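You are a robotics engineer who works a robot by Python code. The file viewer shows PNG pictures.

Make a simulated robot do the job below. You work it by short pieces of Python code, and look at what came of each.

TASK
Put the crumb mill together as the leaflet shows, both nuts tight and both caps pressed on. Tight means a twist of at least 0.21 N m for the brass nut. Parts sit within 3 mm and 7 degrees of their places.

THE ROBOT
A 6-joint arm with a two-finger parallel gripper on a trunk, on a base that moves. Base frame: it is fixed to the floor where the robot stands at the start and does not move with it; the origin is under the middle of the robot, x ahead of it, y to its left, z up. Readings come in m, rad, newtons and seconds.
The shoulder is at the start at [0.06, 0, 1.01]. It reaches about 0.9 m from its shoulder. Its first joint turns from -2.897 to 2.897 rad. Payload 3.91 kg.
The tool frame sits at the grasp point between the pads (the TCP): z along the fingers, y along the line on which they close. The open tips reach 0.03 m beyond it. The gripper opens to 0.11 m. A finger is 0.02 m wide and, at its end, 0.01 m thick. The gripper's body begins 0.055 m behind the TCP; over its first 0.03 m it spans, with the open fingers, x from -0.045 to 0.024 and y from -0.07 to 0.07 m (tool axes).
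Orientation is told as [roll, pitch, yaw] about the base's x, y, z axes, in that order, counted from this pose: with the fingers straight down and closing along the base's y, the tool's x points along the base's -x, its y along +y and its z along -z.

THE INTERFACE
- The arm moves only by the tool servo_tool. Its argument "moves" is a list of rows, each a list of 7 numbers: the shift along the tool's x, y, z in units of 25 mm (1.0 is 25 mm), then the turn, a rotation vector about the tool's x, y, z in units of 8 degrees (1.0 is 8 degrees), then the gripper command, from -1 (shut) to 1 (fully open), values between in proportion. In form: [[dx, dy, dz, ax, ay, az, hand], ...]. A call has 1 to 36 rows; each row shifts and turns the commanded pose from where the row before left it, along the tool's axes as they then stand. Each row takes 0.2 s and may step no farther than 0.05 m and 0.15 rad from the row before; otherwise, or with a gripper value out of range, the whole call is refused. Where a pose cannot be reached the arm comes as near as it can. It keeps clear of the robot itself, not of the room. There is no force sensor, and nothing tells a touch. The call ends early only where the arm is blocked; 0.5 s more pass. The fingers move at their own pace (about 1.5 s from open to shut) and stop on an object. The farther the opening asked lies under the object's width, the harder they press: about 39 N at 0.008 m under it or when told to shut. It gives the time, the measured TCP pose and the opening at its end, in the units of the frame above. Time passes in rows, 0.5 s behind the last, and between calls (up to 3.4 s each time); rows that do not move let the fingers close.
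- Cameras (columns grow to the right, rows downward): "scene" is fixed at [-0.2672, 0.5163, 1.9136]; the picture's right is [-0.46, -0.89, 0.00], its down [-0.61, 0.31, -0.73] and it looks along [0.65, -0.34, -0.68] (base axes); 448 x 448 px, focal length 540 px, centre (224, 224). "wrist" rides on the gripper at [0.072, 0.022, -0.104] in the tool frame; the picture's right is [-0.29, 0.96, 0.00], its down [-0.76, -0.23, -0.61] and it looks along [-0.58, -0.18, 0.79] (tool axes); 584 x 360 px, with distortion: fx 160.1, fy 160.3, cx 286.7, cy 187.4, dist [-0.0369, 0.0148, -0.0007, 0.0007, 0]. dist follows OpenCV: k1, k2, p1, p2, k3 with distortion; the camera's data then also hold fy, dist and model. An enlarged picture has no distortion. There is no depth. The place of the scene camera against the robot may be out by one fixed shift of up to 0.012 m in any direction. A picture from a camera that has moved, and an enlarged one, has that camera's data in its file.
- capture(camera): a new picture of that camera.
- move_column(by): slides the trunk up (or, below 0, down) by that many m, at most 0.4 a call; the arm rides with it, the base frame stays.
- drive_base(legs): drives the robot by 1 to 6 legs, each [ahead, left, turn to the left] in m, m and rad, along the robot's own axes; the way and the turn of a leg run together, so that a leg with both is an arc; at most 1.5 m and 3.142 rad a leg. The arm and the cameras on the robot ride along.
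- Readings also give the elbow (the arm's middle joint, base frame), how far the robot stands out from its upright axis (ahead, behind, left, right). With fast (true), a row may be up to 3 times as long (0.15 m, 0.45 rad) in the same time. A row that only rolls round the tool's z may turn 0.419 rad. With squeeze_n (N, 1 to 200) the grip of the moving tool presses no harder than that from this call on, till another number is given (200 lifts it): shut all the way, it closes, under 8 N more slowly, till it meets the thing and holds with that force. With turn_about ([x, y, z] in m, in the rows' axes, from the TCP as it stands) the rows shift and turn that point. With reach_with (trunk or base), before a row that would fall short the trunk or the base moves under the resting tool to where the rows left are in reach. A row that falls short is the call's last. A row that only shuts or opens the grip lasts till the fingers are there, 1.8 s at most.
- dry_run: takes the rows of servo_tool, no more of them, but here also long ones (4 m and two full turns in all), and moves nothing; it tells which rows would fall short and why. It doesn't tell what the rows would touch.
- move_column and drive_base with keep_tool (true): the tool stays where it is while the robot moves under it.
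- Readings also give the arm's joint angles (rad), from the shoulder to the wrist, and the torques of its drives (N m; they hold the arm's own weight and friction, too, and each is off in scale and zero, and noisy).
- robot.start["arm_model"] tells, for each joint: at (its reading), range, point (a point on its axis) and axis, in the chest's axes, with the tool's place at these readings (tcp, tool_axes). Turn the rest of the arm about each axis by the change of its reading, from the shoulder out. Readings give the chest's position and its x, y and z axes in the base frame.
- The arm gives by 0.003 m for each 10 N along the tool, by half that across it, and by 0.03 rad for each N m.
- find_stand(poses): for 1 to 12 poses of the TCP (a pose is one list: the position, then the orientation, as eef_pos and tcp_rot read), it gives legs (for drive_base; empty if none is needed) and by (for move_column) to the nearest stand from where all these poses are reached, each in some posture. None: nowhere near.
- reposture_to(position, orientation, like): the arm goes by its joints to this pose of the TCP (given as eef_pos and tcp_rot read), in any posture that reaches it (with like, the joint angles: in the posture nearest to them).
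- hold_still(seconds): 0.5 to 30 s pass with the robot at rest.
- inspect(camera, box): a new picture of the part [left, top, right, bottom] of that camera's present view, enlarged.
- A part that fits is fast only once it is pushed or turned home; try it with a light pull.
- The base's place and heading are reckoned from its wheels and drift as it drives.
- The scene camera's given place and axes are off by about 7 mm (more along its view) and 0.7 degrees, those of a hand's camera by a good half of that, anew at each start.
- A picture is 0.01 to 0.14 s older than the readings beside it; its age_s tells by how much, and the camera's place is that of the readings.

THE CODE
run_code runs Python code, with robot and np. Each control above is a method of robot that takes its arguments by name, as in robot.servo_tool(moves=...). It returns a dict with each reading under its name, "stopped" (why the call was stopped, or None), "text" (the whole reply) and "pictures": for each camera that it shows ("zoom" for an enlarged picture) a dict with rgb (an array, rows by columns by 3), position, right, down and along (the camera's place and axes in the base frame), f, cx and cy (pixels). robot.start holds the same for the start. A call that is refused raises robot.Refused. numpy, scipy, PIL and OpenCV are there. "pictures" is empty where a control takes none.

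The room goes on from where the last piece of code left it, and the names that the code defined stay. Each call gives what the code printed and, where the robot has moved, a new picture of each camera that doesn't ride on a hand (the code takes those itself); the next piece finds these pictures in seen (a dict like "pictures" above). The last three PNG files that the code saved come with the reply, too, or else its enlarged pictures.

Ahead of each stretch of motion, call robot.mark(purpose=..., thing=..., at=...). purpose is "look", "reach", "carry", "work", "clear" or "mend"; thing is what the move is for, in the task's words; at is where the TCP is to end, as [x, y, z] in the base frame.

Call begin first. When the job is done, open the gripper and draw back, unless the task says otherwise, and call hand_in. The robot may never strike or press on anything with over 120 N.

Request:
begin()

```text
The code runs in /workdir/runs/start0.
time: 0.0
eef_pos: [0.3101, -0.31, 1.1189]
tcp_rot: [0.001, 0.0, 0.0]
opening: 0.1102
joint angles: [0.89, 0.26, 0.0, 1.354, 0.0, 1.527, -0.89]
joint torques: [0.3, -12.35, 0.31, -7.51, -0.21, 0.07, -0.21]
elbow: [0.1005, -0.0489, 1.3695]
trunk travel left (down, up): [-0.45, 0.14]
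robot x, y, heading: [-0.0005, -0.001, -0.001]
stands out: [0.365, 0.296, 0.296, 0.38]
chest position: [0.0006, 0.0005, 1.0099]
chest axes: [[1.0, 0.0, -0.0002], [0.0, 1.0, 0.0001], [0.0002, -0.0001, 1.0]]
at 0 s; pictures: scene
```

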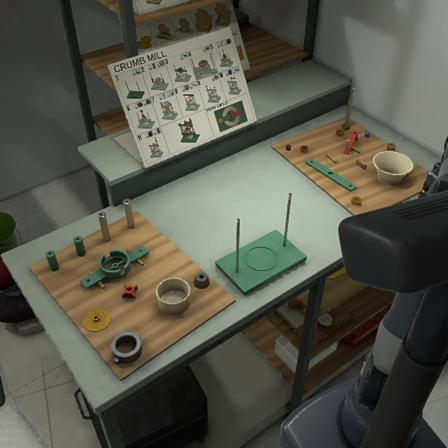

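```python
from PIL import Image
import json
def sv(p,name,scale=1):
    im=Image.fromarray(p['rgb'])
    if scale!=1: im=im.resize((int(im.width*scale),int(im.height*scale)),Image.LANCZOS)
    im.save(name)
print({k:v for k,v in robot.start.items() if k not in('pictures','text')})
r=robot.inspect(camera='scene',box=[105,20,265,180])
p=r['pictures']['zoom']; print({k:v for k,v in p.items() if k!='rgb'},p['rgb'].shape)
sv(p,'leaf.png',2)
r=robot.capture(camera='wrist');p=r['pictures']['wrist']; print({k:v for k,v in p.items() if k!='rgb'},p['rgb'].shape)
sv(p,'w.png',2)
```

```text
{'stopped': None, 'time': 0.0, 'eef_pos': [0.3101, -0.31, 1.1189], 'tcp_rot': [0.001, 0.0, 0.0], 'opening': 0.1102, 'joint angles': [0.89, 0.26, 0.0, 1.354, 0.0, 1.527, -0.89], 'joint torques': [0.3, -12.35, 0.31, -7.51, -0.21, 0.07, -0.21], 'elbow': [0.1005, -0.0489, 1.3695], 'trunk travel left (down, up)': [-0.45, 0.14], 'robot x, y, heading': [-0.0005, -0.001, -0.001], 'stands out': [0.365, 0.296, 0.296, 0.38], 'chest position': [0.0006, 0.0005, 1.0099], 'chest axes': [[1.0, 0.0, -0.0002], [0.0, 1.0, 0.0001], [0.0002, -0.0001, 1.0]], 'arm_model': {'at': [0.89029, 0.25936, 0.0, 1.35507, 0.0, 1.52699, -0.89047], 'range': [[-2.86234, 2.86234], [-1.46608, 2.05949], [0.0, 0.0], [0.03491, 2.6529], [-2.86234, 2.86234], [-2.00713, 2.00713], [-3.00197, 3.00197]], 'point': [[0.0598, 0.0001, -0.1655], [0.0598, 0.0001, 0.0002], [0.0774, -0.0216, 0.1057], [0.1002, -0.0499, 0.3597], [0.167, -0.1323, 0.3251], [0.3106, -0.3098, 0.3151], [0.3106, -0.3098, 0.2451]], 'axis': [[0.0002, -0.0001, -1.0], [0.7773, 0.6291, 0.0001], [0.0, 0.0, 0.0], [0.7773, 0.6291, 0.0001], [0.6285, -0.7766, -0.0435], [0.7773, 0.6291, 0.0], [0.0002, -0.0002, -1.0]], 'slides': [False, False, False, False, False, False, False], 'tcp':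 [0.3106, -0.3098, 0.1101], 'tool_axes': [[-1.0, 0.0, -0.0002], [0.0, 1.0, -0.0002], [0.0002, -0.0002, -1.0]]}}
{'position': array([-0.2672,  0.5163,  1.9136]), 'right': array([-0.4583, -0.8888,  0.    ]), 'down': array([-0.6057,  0.3123, -0.7318]), 'along': array([ 0.6504, -0.3354, -0.6815]), 'f': 1512.9, 'cx': 333.2, 'cy': 571.2, 'age_s': 0.064} (448, 448, 3)
{'position': array([ 0.2386, -0.2878,  1.2236]), 'right': array([0.2887, 0.9574, 0.001 ]), 'down': array([ 0.7601, -0.2298,  0.6078]), 'along': array([ 0.5822, -0.1747, -0.7942]), 'f': 160.1, 'cx': 286.7, 'cy': 187.4, 'fy': 160.3, 'dist': array([-0.0369,  0.0148, -0.0007,  0.0007,  0.    ]), 'model': 'radial', 'age_s': 0.02} (360, 584, 3)
at 0 s; pictures: leaf.png, w.png
```

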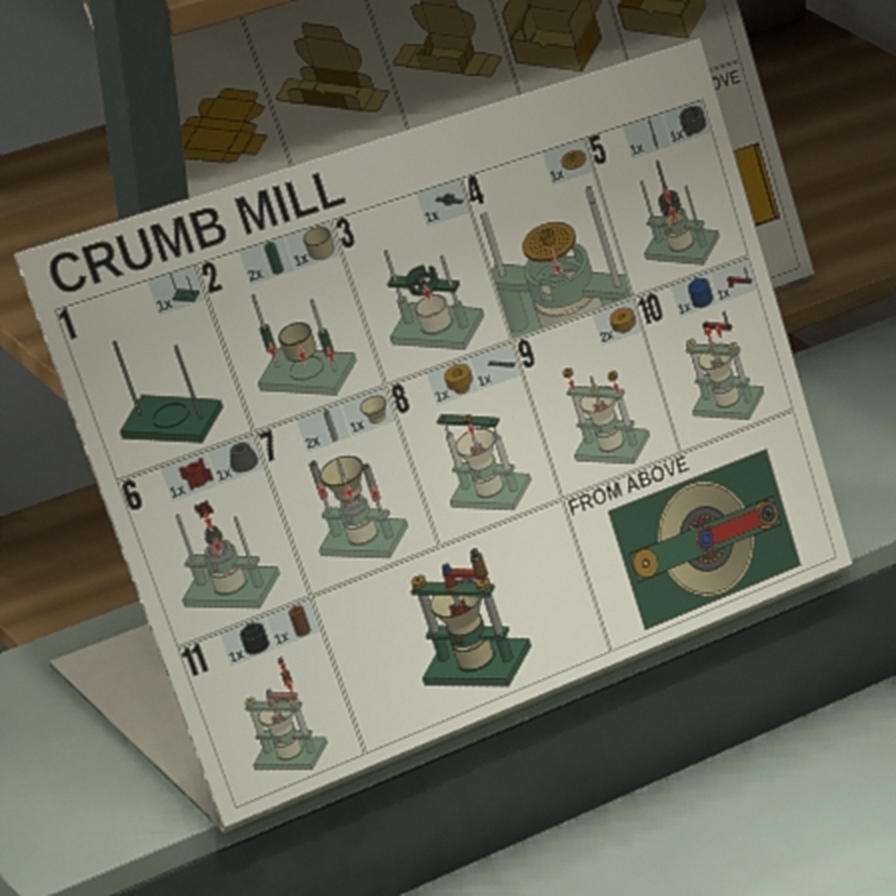

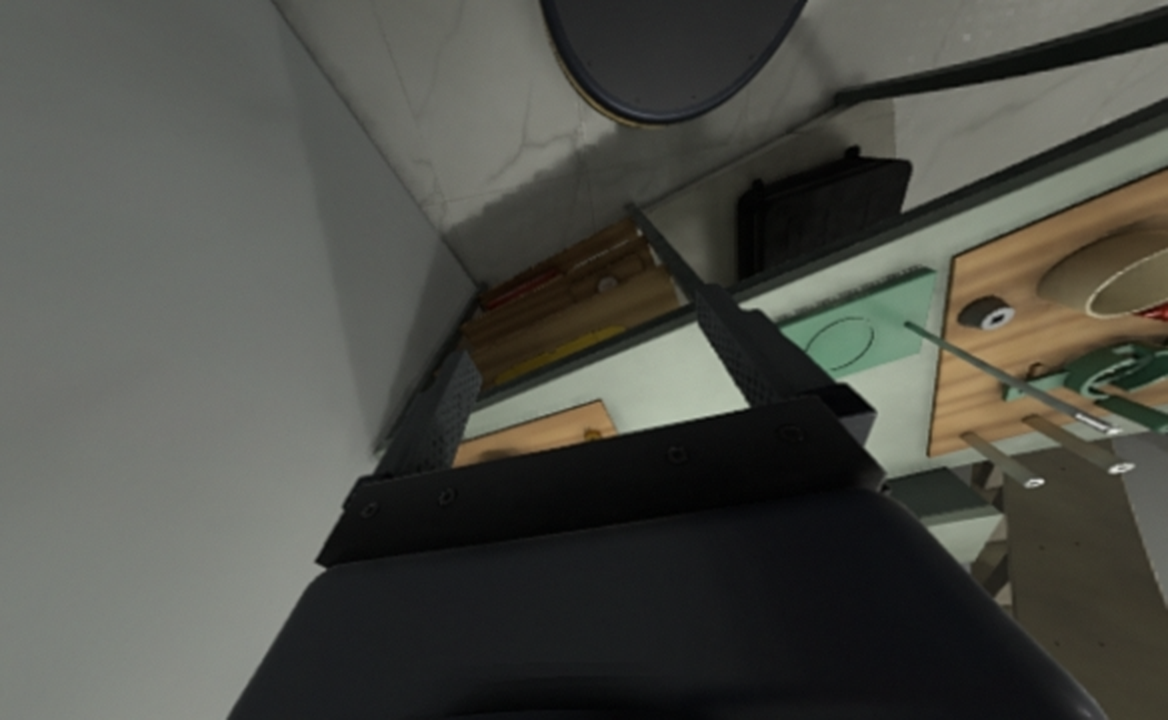

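```python
def zoom(box,name=None,cam='scene',scale=2):
    r=robot.inspect(camera=cam,box=list(box))
    p=r['pictures']['zoom']
    if name: sv(p,name,scale)
    return p
def zavg(box,name=None,cam='scene',n=4,scale=2):
    ps=[zoom(box,None,cam) for i in range(n)]
    p=dict(ps[0]); p['rgb']=np.clip(np.mean([q['rgb'] for q in ps],0).round(),0,255).astype(np.uint8)
    if name: sv(p,name,scale)
    return p
zavg([112,55,187,130],'a.png',scale=2.5)
zavg([172,35,247,110],'b.png',scale=2.5)
zavg([125,90,200,165],'c.png',scale=2.5)
```

```text
at 0 s; pictures: a.png, b.png, c.png
```

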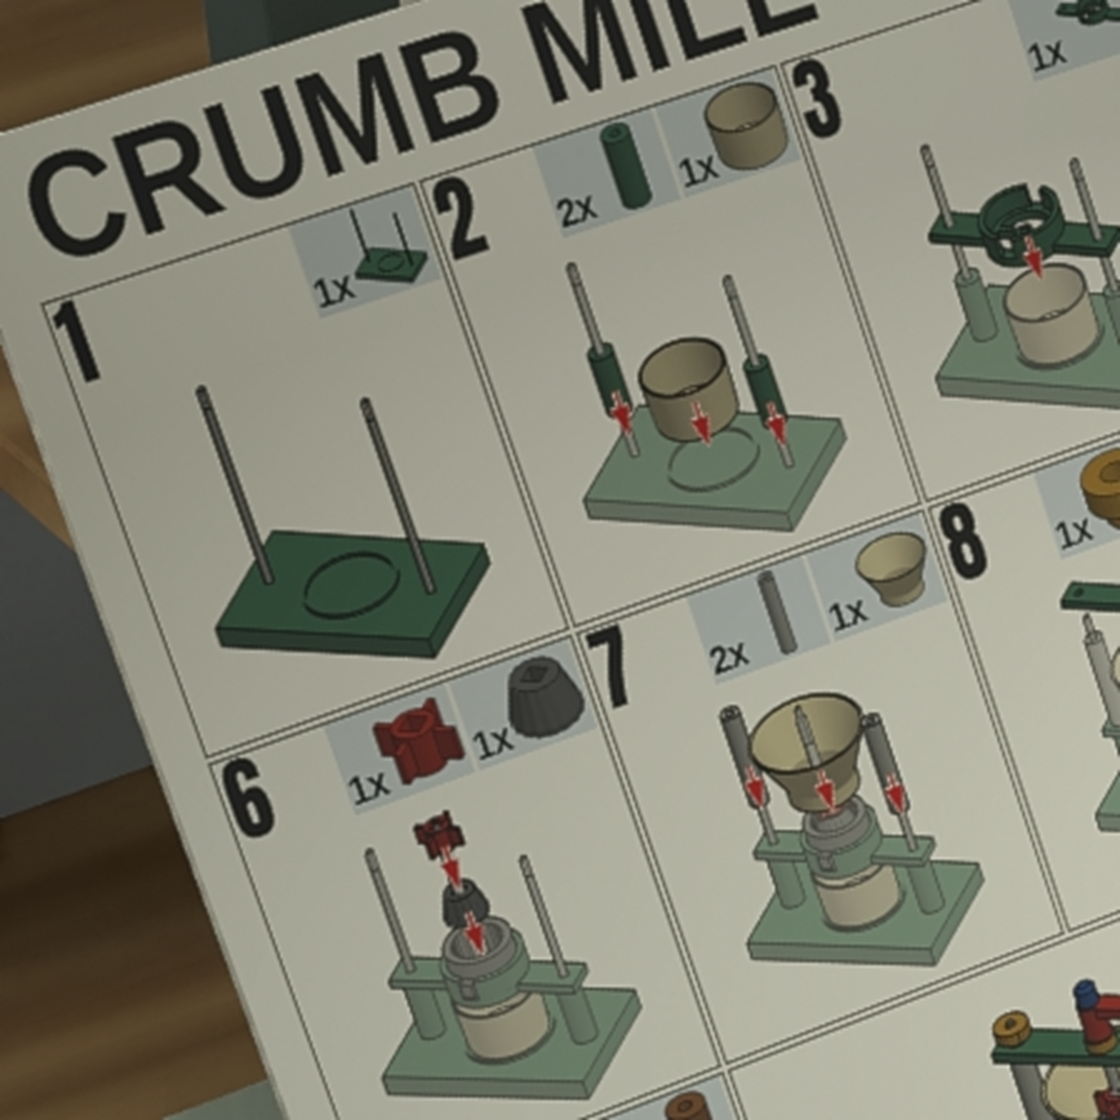

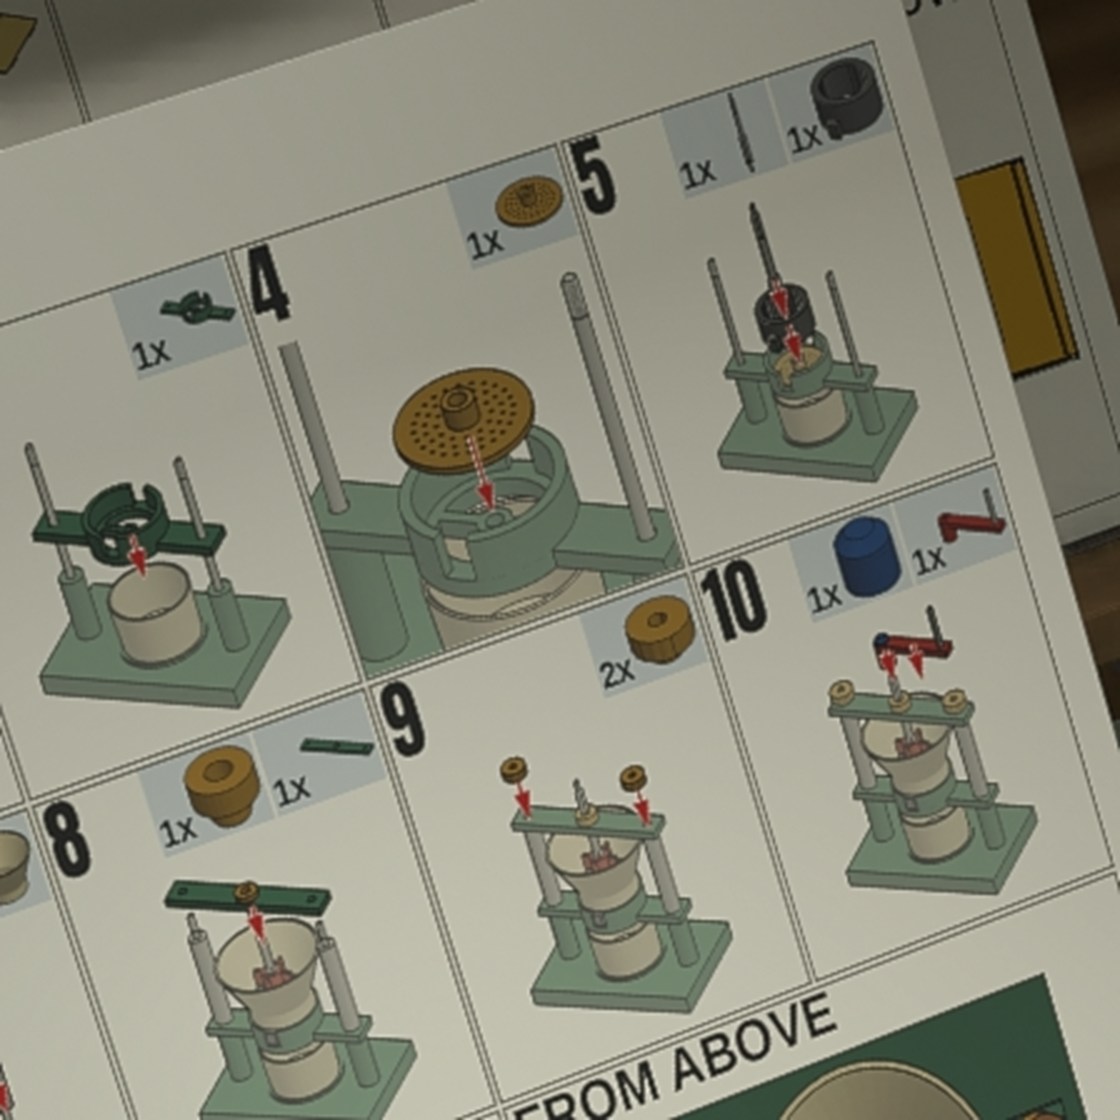

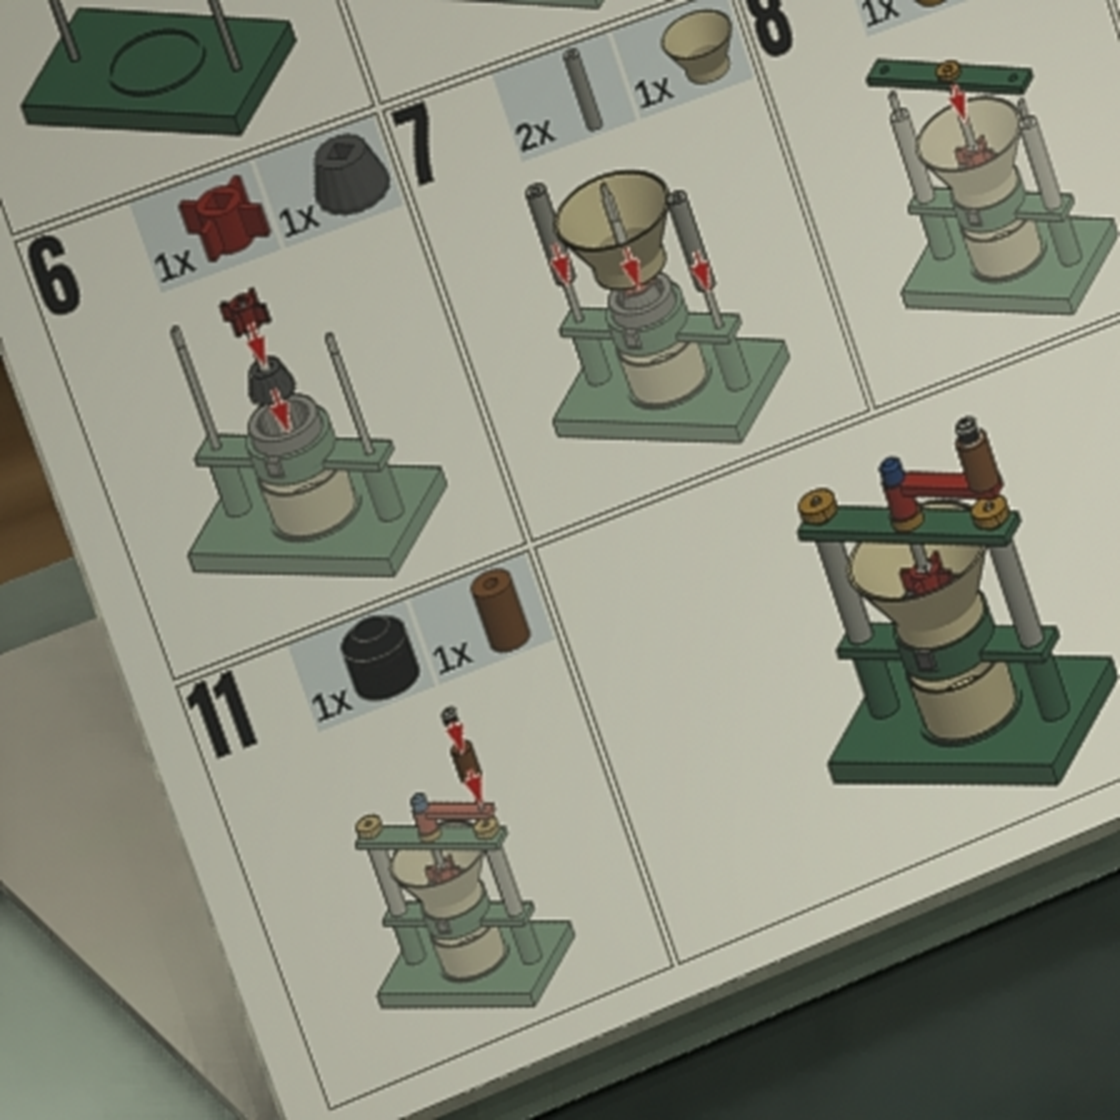

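```python
zavg([180,80,255,155],'a.png',scale=2.5)
zavg([25,185,245,405],'b.png',scale=2.5)
zavg([270,70,440,240],'c.png',scale=2.5)
```

```text
at 0 s; pictures: a.png, b.png, c.png
```

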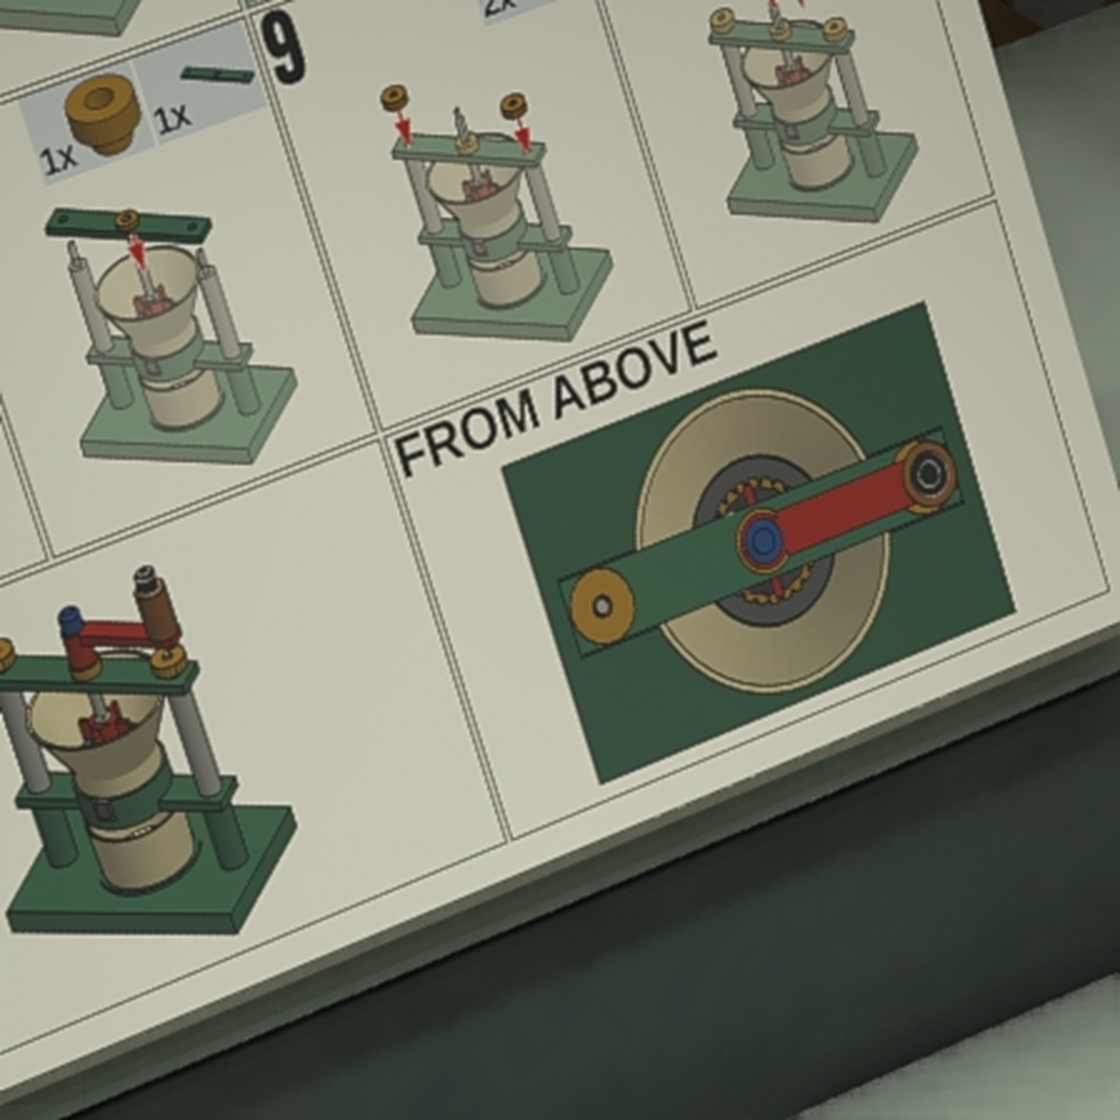

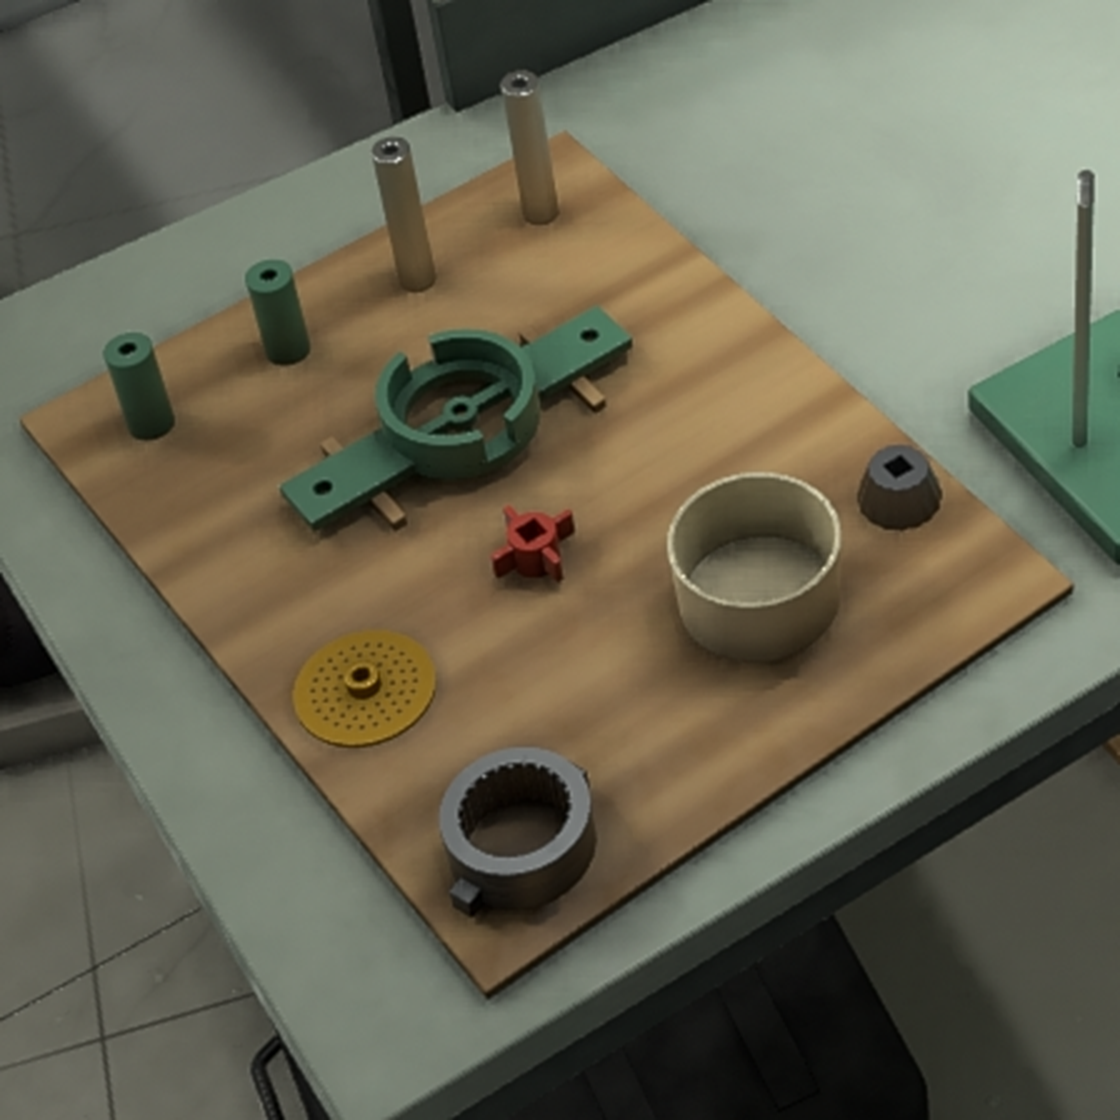

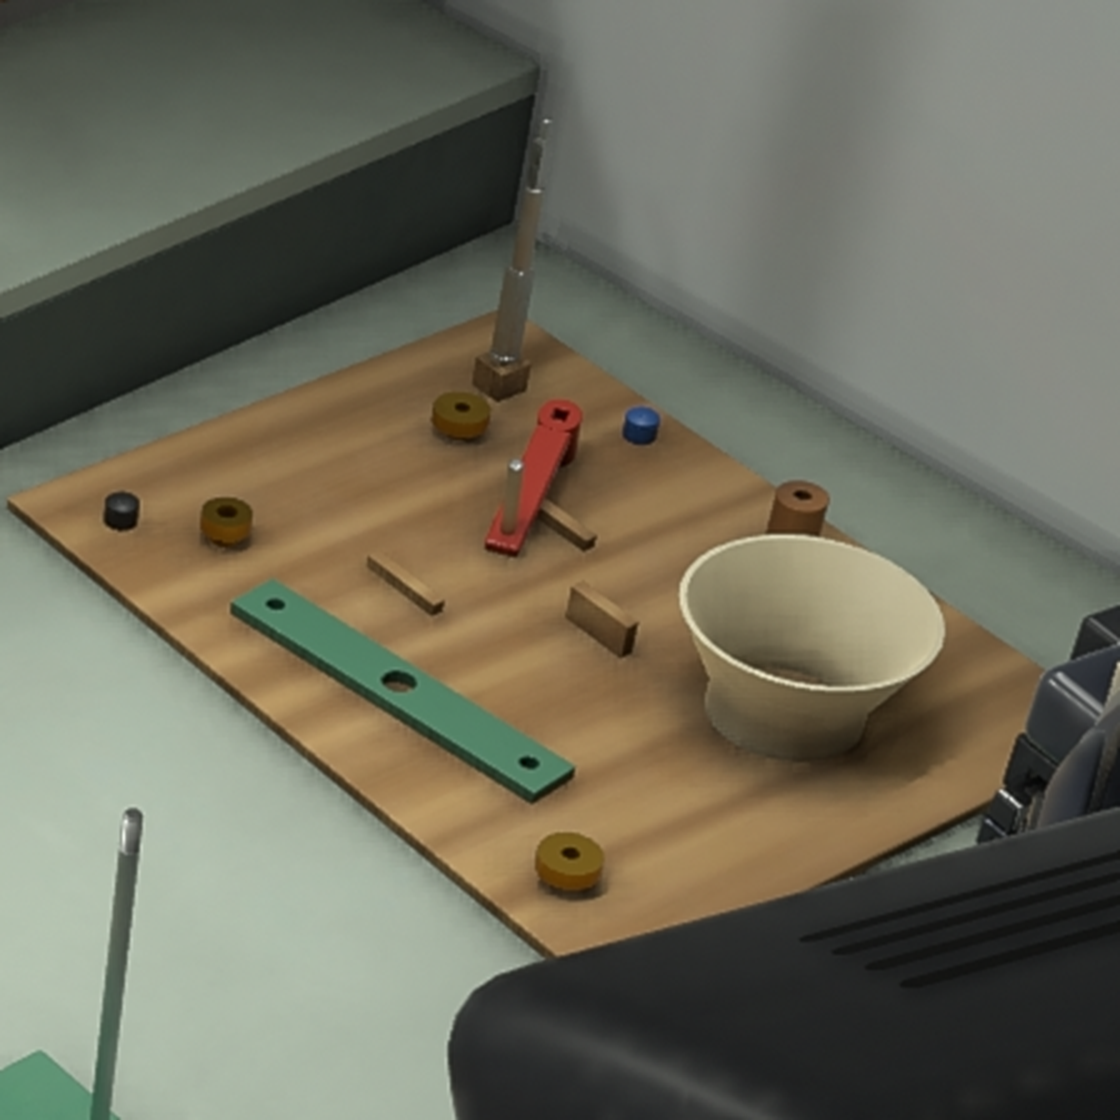

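```python
P={}
P['s_base']=zavg([205,185,315,295],'a.png',scale=2.5)
P['s_crank']=zavg([310,85,385,160],'b.png',scale=2.5)
P['s_crank2']=zavg([310,120,385,195],'c.png',scale=2.5)
for k,p in P.items(): print(k,{k:v for k,v in p.items() if k!='rgb'})
```

```text
s_base {'position': array([-0.2672,  0.5163,  1.9136]), 'right': array([-0.4583, -0.8888,  0.    ]), 'down': array([-0.6057,  0.3123, -0.7318]), 'along': array([ 0.6504, -0.3354, -0.6815]), 'f': 2200.6, 'cx': 77.4, 'cy': 158.8, 'age_s': 0.064}
s_crank {'position': array([-0.2672,  0.5163,  1.9136]), 'right': array([-0.4583, -0.8888,  0.    ]), 'down': array([-0.6057,  0.3123, -0.7318]), 'along': array([ 0.6504, -0.3354, -0.6815]), 'f': 3227.6, 'cx': -513.7, 'cy': 830.3, 'age_s': 0.064}
s_crank2 {'position': array([-0.2672,  0.5163,  1.9136]), 'right': array([-0.4583, -0.8888,  0.    ]), 'down': array([-0.6057,  0.3123, -0.7318]), 'along': array([ 0.6504, -0.3354, -0.6815]), 'f': 3227.6, 'cx': -513.7, 'cy': 621.2, 'age_s': 0.064}
at 0 s; pictures: a.png, b.png, c.png
```

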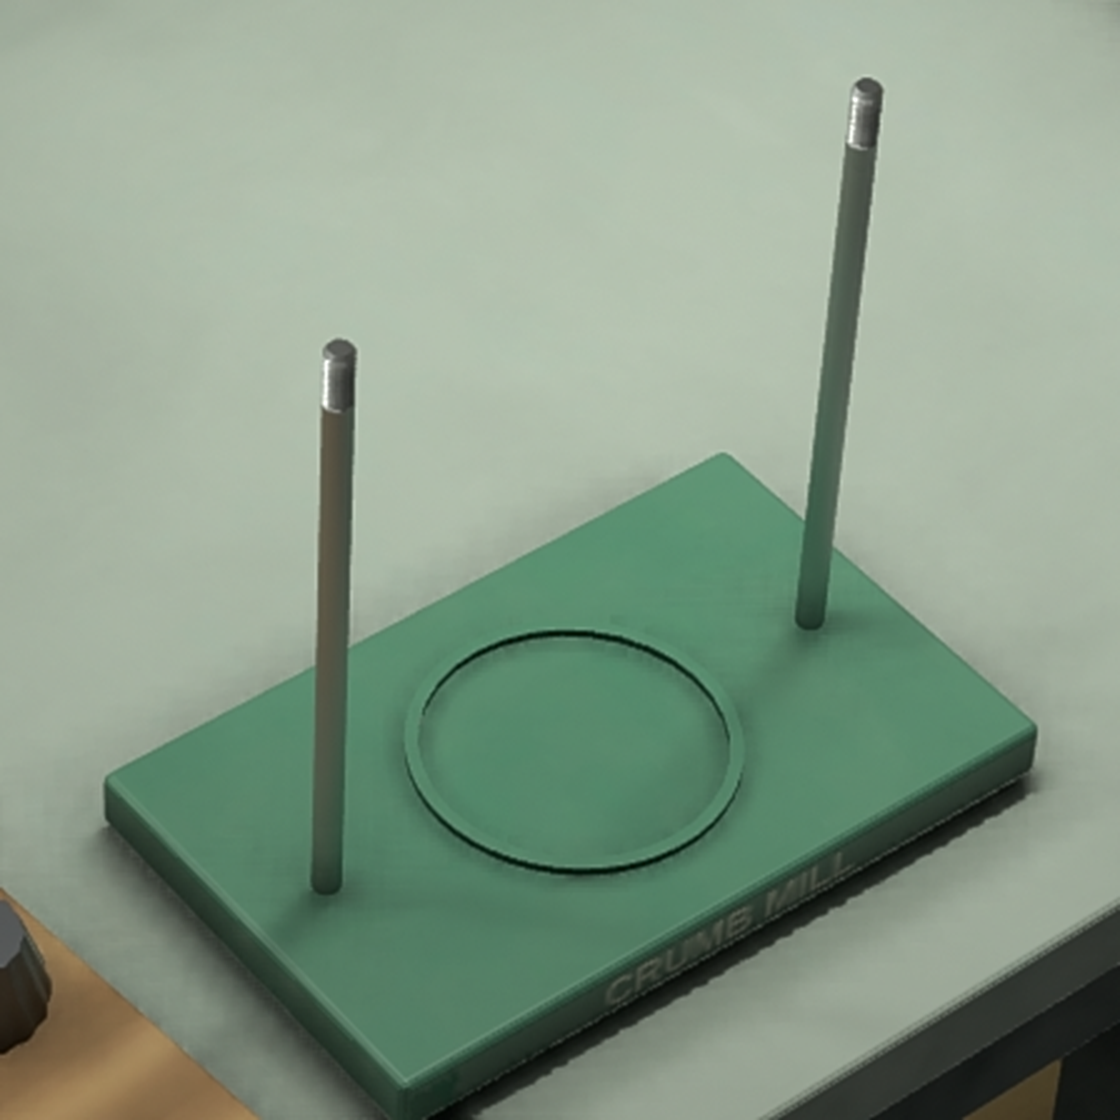

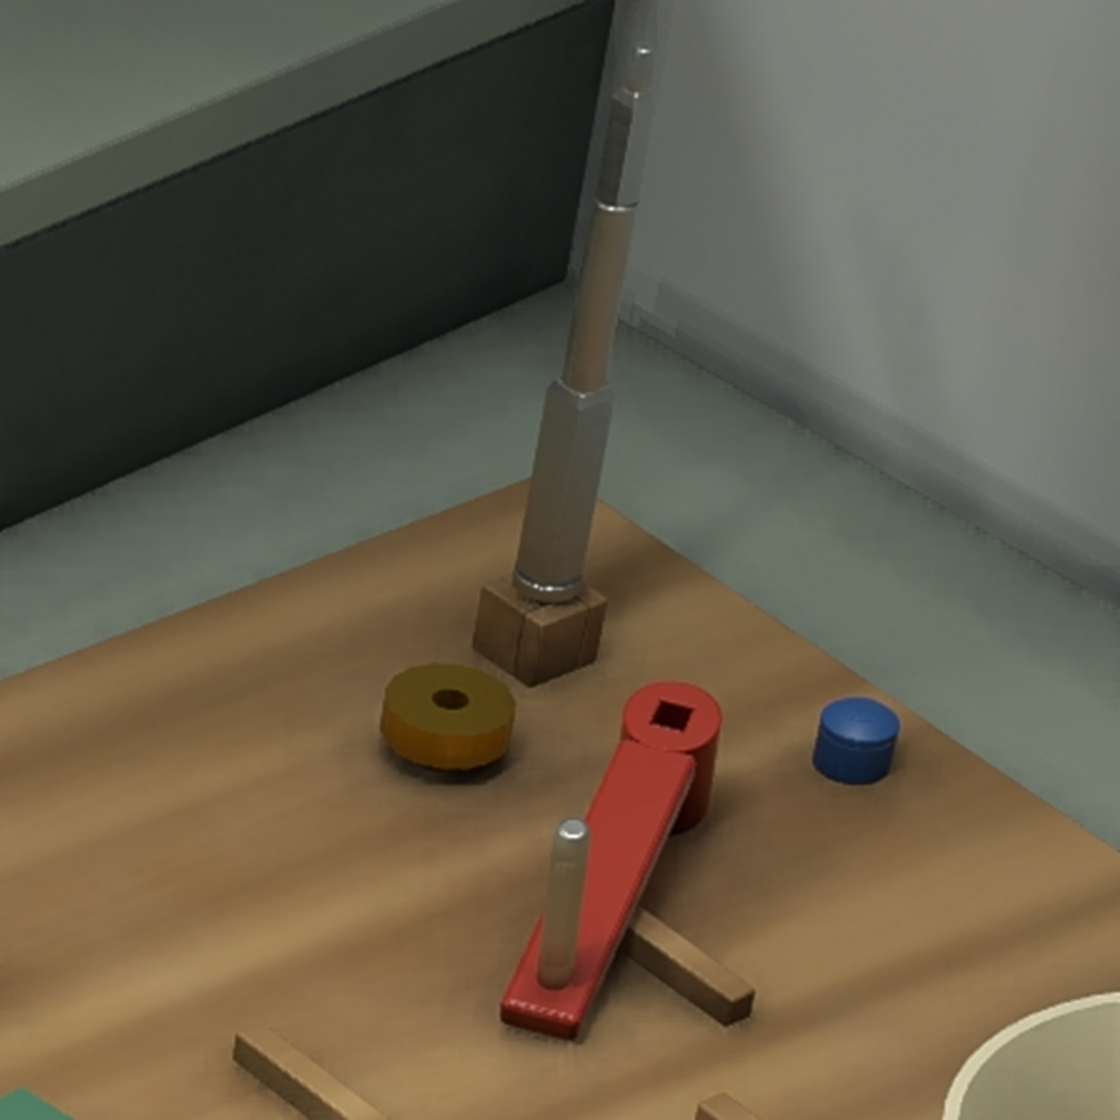

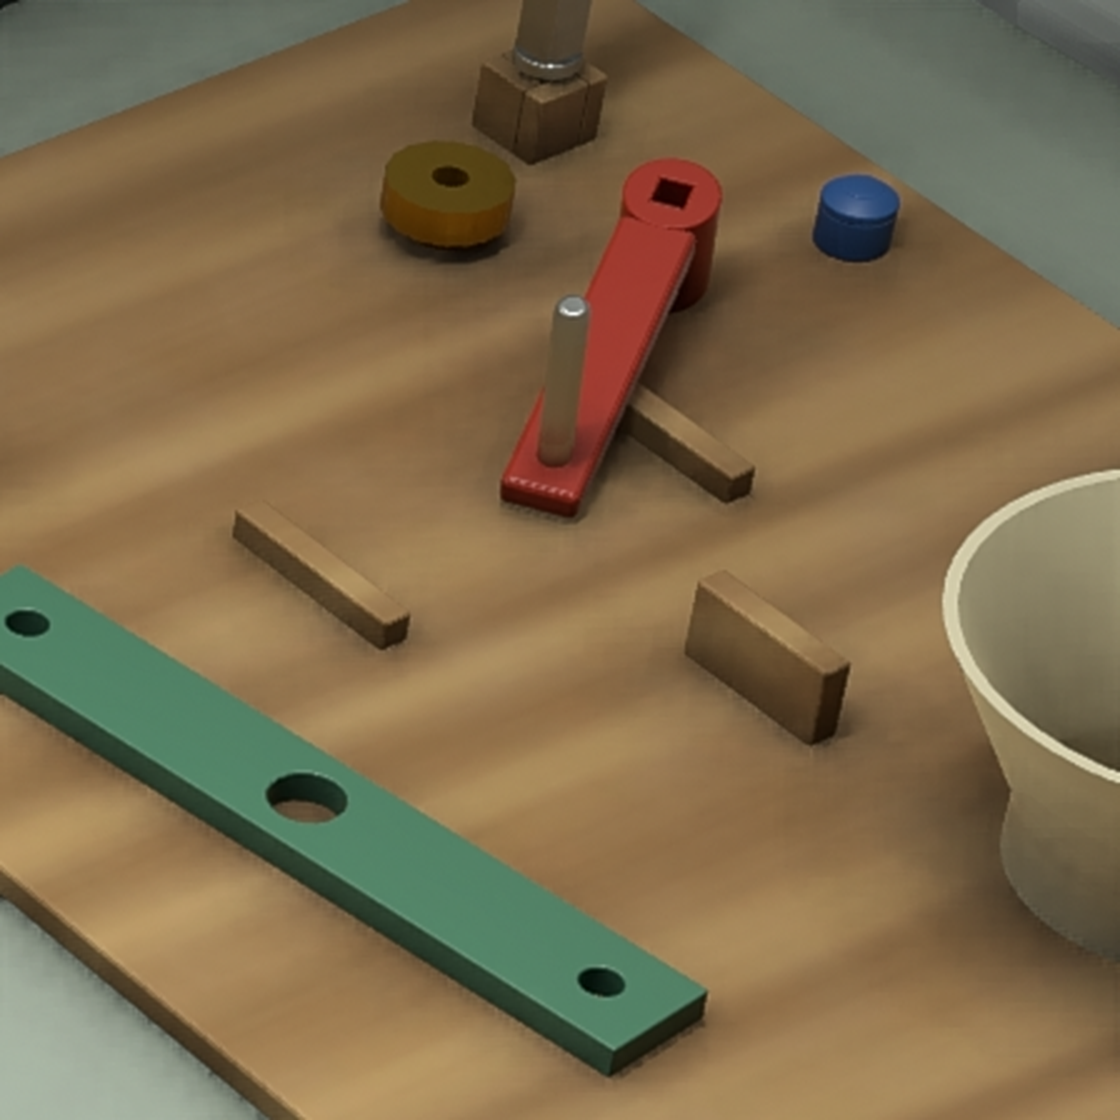

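```python
P['w0_a']=zavg([380,100,500,220],'a.png',cam='wrist',scale=2)
P['w0_b']=zavg([464,130,584,250],'b.png',cam='wrist',scale=2)
P['w0_c']=zavg([200,130,320,250],'c.png',cam='wrist',scale=2)
for k,p in P.items(): print(k,p['rgb'].shape,{k:v for k,v in p.items() if k!='rgb'})
```

```text
s_base (448, 448, 3) {'position': array([-0.2672,  0.5163,  1.9136]), 'right': array([-0.4583, -0.8888,  0.    ]), 'down': array([-0.6057,  0.3123, -0.7318]), 'along': array([ 0.6504, -0.3354, -0.6815]), 'f': 2200.6, 'cx': 77.4, 'cy': 158.8, 'age_s': 0.064}
s_crank (448, 448, 3) {'position': array([-0.2672,  0.5163,  1.9136]), 'right': array([-0.4583, -0.8888,  0.    ]), 'down': array([-0.6057,  0.3123, -0.7318]), 'along': array([ 0.6504, -0.3354, -0.6815]), 'f': 3227.6, 'cx': -513.7, 'cy': 830.3, 'age_s': 0.064}
s_crank2 (448, 448, 3) {'position': array([-0.2672,  0.5163,  1.9136]), 'right': array([-0.4583, -0.8888,  0.    ]), 'down': array([-0.6057,  0.3123, -0.7318]), 'along': array([ 0.6504, -0.3354, -0.6815]), 'f': 3227.6, 'cx': -513.7, 'cy': 621.2, 'age_s': 0.064}
w0_a (359, 584, 3) {'position': array([ 0.2386, -0.2878,  1.2236]), 'right': array([0.2887, 0.9574, 0.001 ]), 'down': array([ 0.7601, -0.2298,  0.6078]), 'along': array([ 0.5822, -0.1747, -0.7942]), 'f': 469.9, 'cx': -164.4, 'cy': 261.2, 'age_s': 0.02}
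w0_b (359, 584, 3) {'position': array([ 0.2386, -0.2878,  1.2236]), 'right': array([0.2887, 0.9574, 0.001 ]), 'down': array([ 0.7601, -0.2298,  0.6078]), 'along': array([ 0.5822, -0.1747, -0.7942]), 'f': 469.9, 'cx': -394.1, 'cy': 171.3, 'age_s': 0.02}
w0_c (359, 584, 3) {'position': array([ 0.2386, -0.2878,  1.2236]), 'right': array([0.2887, 0.9574, 0.001 ]), 'down': array([ 0.7601, -0.2298,  0.6078]), 'along': array([ 0.5822, -0.1747, -0.7942]), 'f': 473.1, 'cx': 372.5, 'cy': 171.6, 'age_s': 0.02}
at 0 s; pictures: a.png, b.png, c.png
```

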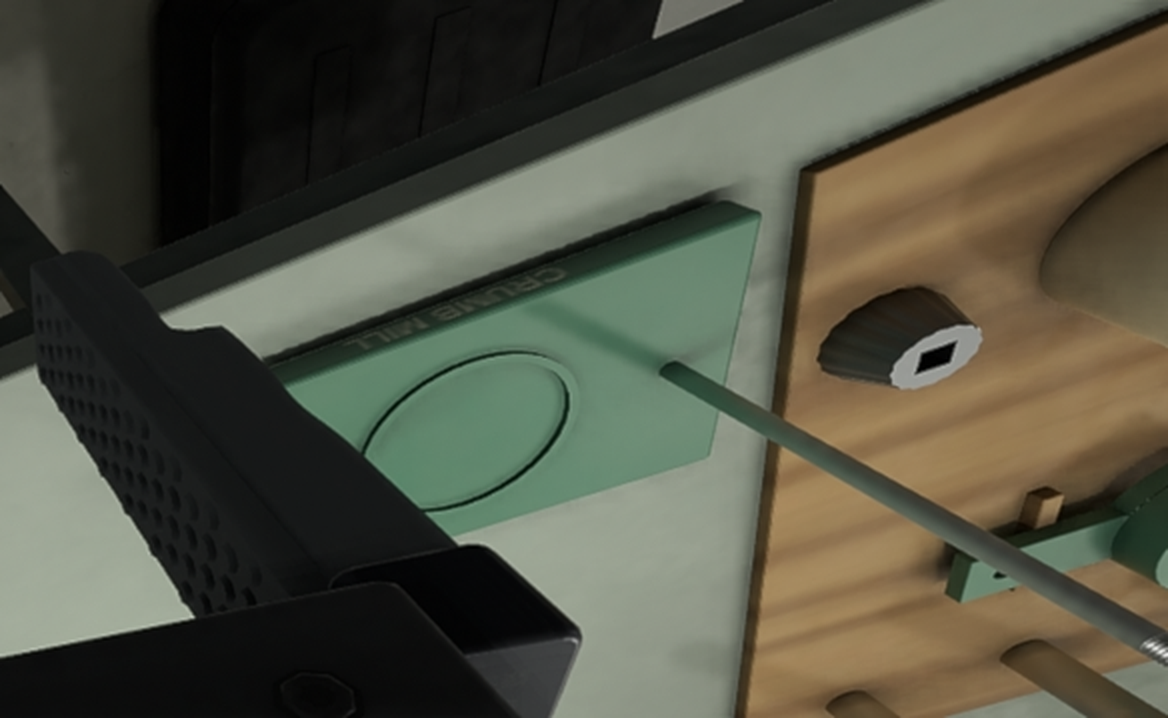

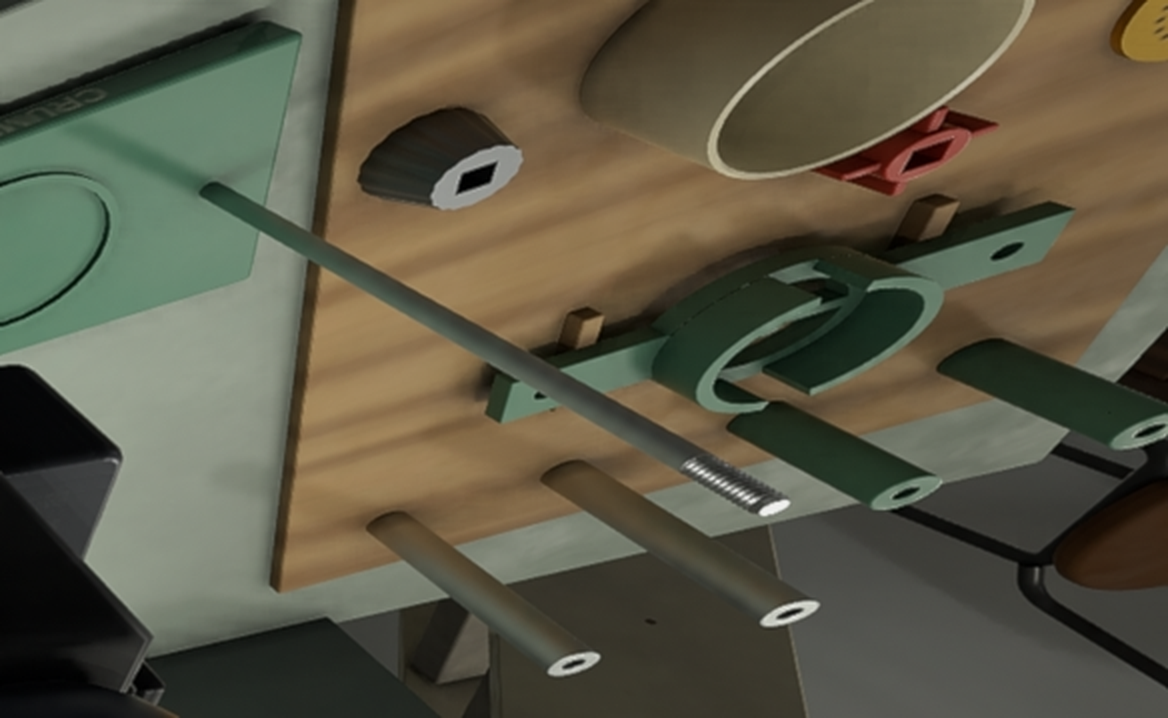

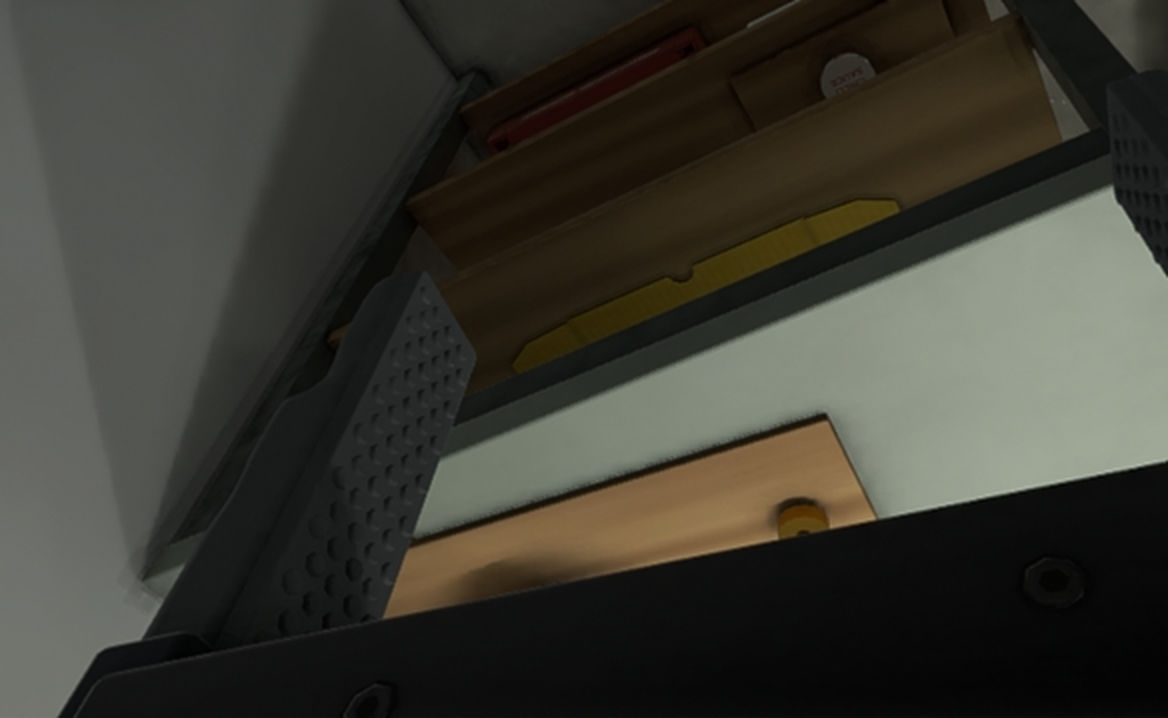

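```python
from scipy.spatial.transform import Rotation as Rot
from scipy.optimize import least_squares
import cv2
np.set_printoptions(precision=4,suppress=True,linewidth=160)
P['s_left']=zavg([25,185,245,405],None)
P['s_right']=zavg([270,70,440,240],None)
def camR(p): 
    M=np.array([p['right'],p['down'],p['along']]).T
    U,_,Vt=np.linalg.svd(M); return U@Vt
def ray0(p,u,v,s=1):
    d=camR(p)@np.array([(u/s-p['cx'])/p['f'],(v/s-p['cy'])/p['f'],1]); return np.array(p['position']),d/np.linalg.norm(d)
def tri(rays):
    A=np.zeros((3,3));b=np.zeros(3)
    for o,d in rays:
        M=np.eye(3)-np.outer(d,d);A+=M;b+=M@o
    x=np.linalg.solve(A,b)
    return x,[round(float(np.linalg.norm(np.cross(x-o,d)))*1000,2) for o,d in rays]
def onz(r,z):
    o,d=r; return o+d*(z-o[2])/d[2]
L={'rodLtip':(('s_base',340,349),('w0_b',773,507)),'rodLfoot':(('s_base',326,885),('w0_b',212,190)),
'baseNL':(('s_base',405,1083),('w0_b',299,36)),'baseFL':(('s_base',105,780),('w0_b',249,278)),
'tube1':(('s_left',519,82),('w0_b',573,664)),'tube2':(('s_left',391,150),('w0_b',790,613)),
'gr1':(('s_left',268,275),('w0_b',906,493)),'gr2':(('s_left',127,348),('w0_b',1153,430)),
'cone':(('s_left',899,465),('w0_b',476,177)),'red':(('s_left',532,530),('w0_b',928,156)),
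'brL':(('s_left',323,487),('w0_b',1007,251)),'bdFR':(('s_left',566,131),('w0_b',281,590)),'bdNR':(('s_left',1072,587),('w0_a',815,170))}
for k,(a,b) in L.items():
    print(k,*tri([ray0(P[a[0]],a[1],a[2],2.5),ray0(P[b[0]],b[1],b[2],2)]))
```

```text
rodLtip [0.5445 0.059  1.0541] [5.61, 5.61]
rodLfoot [0.5433 0.0594 0.8746] [3.73, 3.73]
baseNL [0.4795 0.0715 0.8723] [3.43, 3.43]
baseFL [0.6018 0.0925 0.8726] [4.56, 4.56]
tube1 [0.8361 0.2424 0.9558] [9.06, 9.06]
tube2 [0.8166 0.3191 0.955 ] [8.6, 8.6]
gr1 [0.7985 0.3964 0.9151] [8.49, 8.49]
gr2 [0.7795 0.4736 0.915 ] [8.82, 8.82]
cone [0.5611 0.1509 0.8847] [5.41, 5.41]
red [0.607  0.3265 0.881 ] [6.08, 6.08]
brL [0.6845 0.4085 0.8746] [7.4, 7.4]
bdFR [0.89   0.2063 0.863 ] [9.66, 9.66]
bdNR [0.4748 0.0997 0.8584] [3.51, 3.51]
at 0 s; pictures: 057_zoom.png, 058_zoom.png, 059_zoom.png
```

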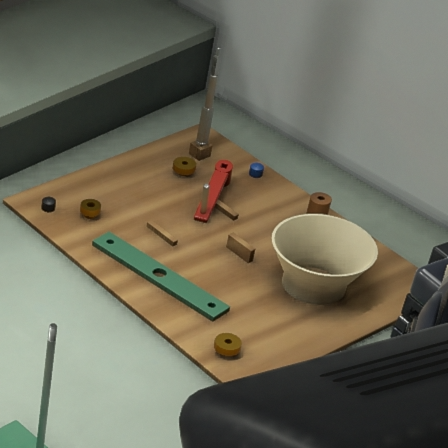

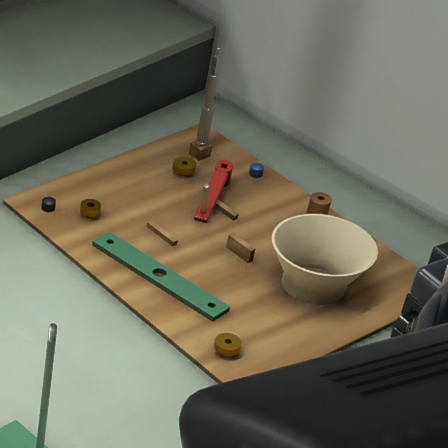

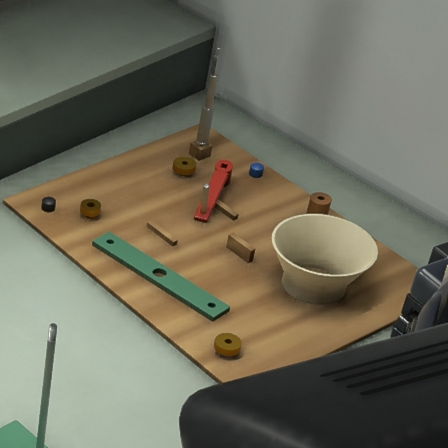

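```python
def S(k,u,v,z): return onz(ray0(P[k],u,v,2.5),z)
zb=0.858
for n,k,u,v,z in [('shaft_foot','s_right',503,375,zb+0.01),('nutF','s_right',461,407,zb+0.015),('crankhub','s_right',560,414,zb+0.03),('crankpin','s_right',509,530,zb+0.008),('blue','s_right',642,418,zb+0.015),
 ('grip','s_right',801,494,zb+0.04),('hopper','s_right',812,612,zb+0.07),('bush','s_right',227,512,zb+0.018),('black','s_right',122,503,zb+0.012),('barA','s_right',275,604,zb+0.008),('barC','s_right',398,681,zb+0.008),('barB','s_right',528,762,zb+0.008),('nutN','s_right',570,853,zb+0.015),
 ('bdFR','s_right',510,311,zb),('bdFL','s_right',10,500,zb),('wall1','s_right',540,238,0.852),('wall2','s_right',1070,560,0.852),('shelf','s_right',0,447,0.852),
 ('cup','s_left',754,540,zb+0.05),('sieve','s_left',361,675,zb+0.012),('ring','s_left',516,810,zb+0.035),('brC','s_left',460,408,zb+0.008),('brR','s_left',590,335,zb+0.016),('brL','s_left',323,487,zb+0.016),
 ('rodL','s_base',326,885,0.873),('rodR','s_base',810,620,0.873),('ctr','s_base',574,748,0.875),('edge','s_base',1120,905,0.852),('edge2','s_base',760,1120,0.852),('edge3','s_left',340,1110,0.852),('edge4','s_left',1120,660,0.852)]:
    print(n,S(k,u,v,z))
zavg([338,130,448,240],'a.png',scale=2)
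zavg([224,100,448,448],'b.png',scale=2)
r=robot.capture(camera='scene'); sv(r['pictures']['scene'],'c.png',2.5)
```

```text
shaft_foot [ 0.9788 -0.6105  0.868 ]
nutF [ 0.9582 -0.567   0.873 ]
crankhub [ 0.9118 -0.5929  0.888 ]
crankpin [ 0.864  -0.5291  0.866 ]
blue [ 0.9063 -0.645   0.873 ]
grip [ 0.7879 -0.6446  0.898 ]
hopper [ 0.6799 -0.5522  0.928 ]
bush [ 0.931  -0.4022  0.876 ]
black [ 0.9691 -0.3644  0.87  ]
barA [ 0.8659 -0.3885  0.866 ]
barC [ 0.7872 -0.4061  0.866 ]
barB [ 0.7085 -0.4239  0.866 ]
nutN [ 0.6405 -0.3947  0.873 ]
bdFR [ 1.0412 -0.6636  0.858 ]
bdFL [ 1.012  -0.3247  0.858 ]
wall1 [ 1.1039 -0.7327  0.852 ]
wall2 [ 0.7275 -0.78    0.852 ]
shelf [ 1.0634 -0.3498  0.852 ]
cup [0.5379 0.2391 0.908 ]
sieve [0.5774 0.4251 0.87  ]
ring [0.4565 0.3889 0.893 ]
brC [0.7224 0.3274 0.866 ]
brR [0.7333 0.2509 0.874 ]
brL [0.6951 0.407  0.874 ]
rodL [0.5493 0.0575 0.873 ]
rodR [ 0.5735 -0.1017  0.873 ]
ctr [ 0.5602 -0.0213  0.875 ]
edge [ 0.4659 -0.1303  0.852 ]
edge2 [ 0.4476 -0.0105  0.852 ]
edge3 [0.3783 0.4997 0.852 ]
edge4 [0.4337 0.0971 0.852 ]
at 0 s; pictures: a.png, b.png, c.png
```

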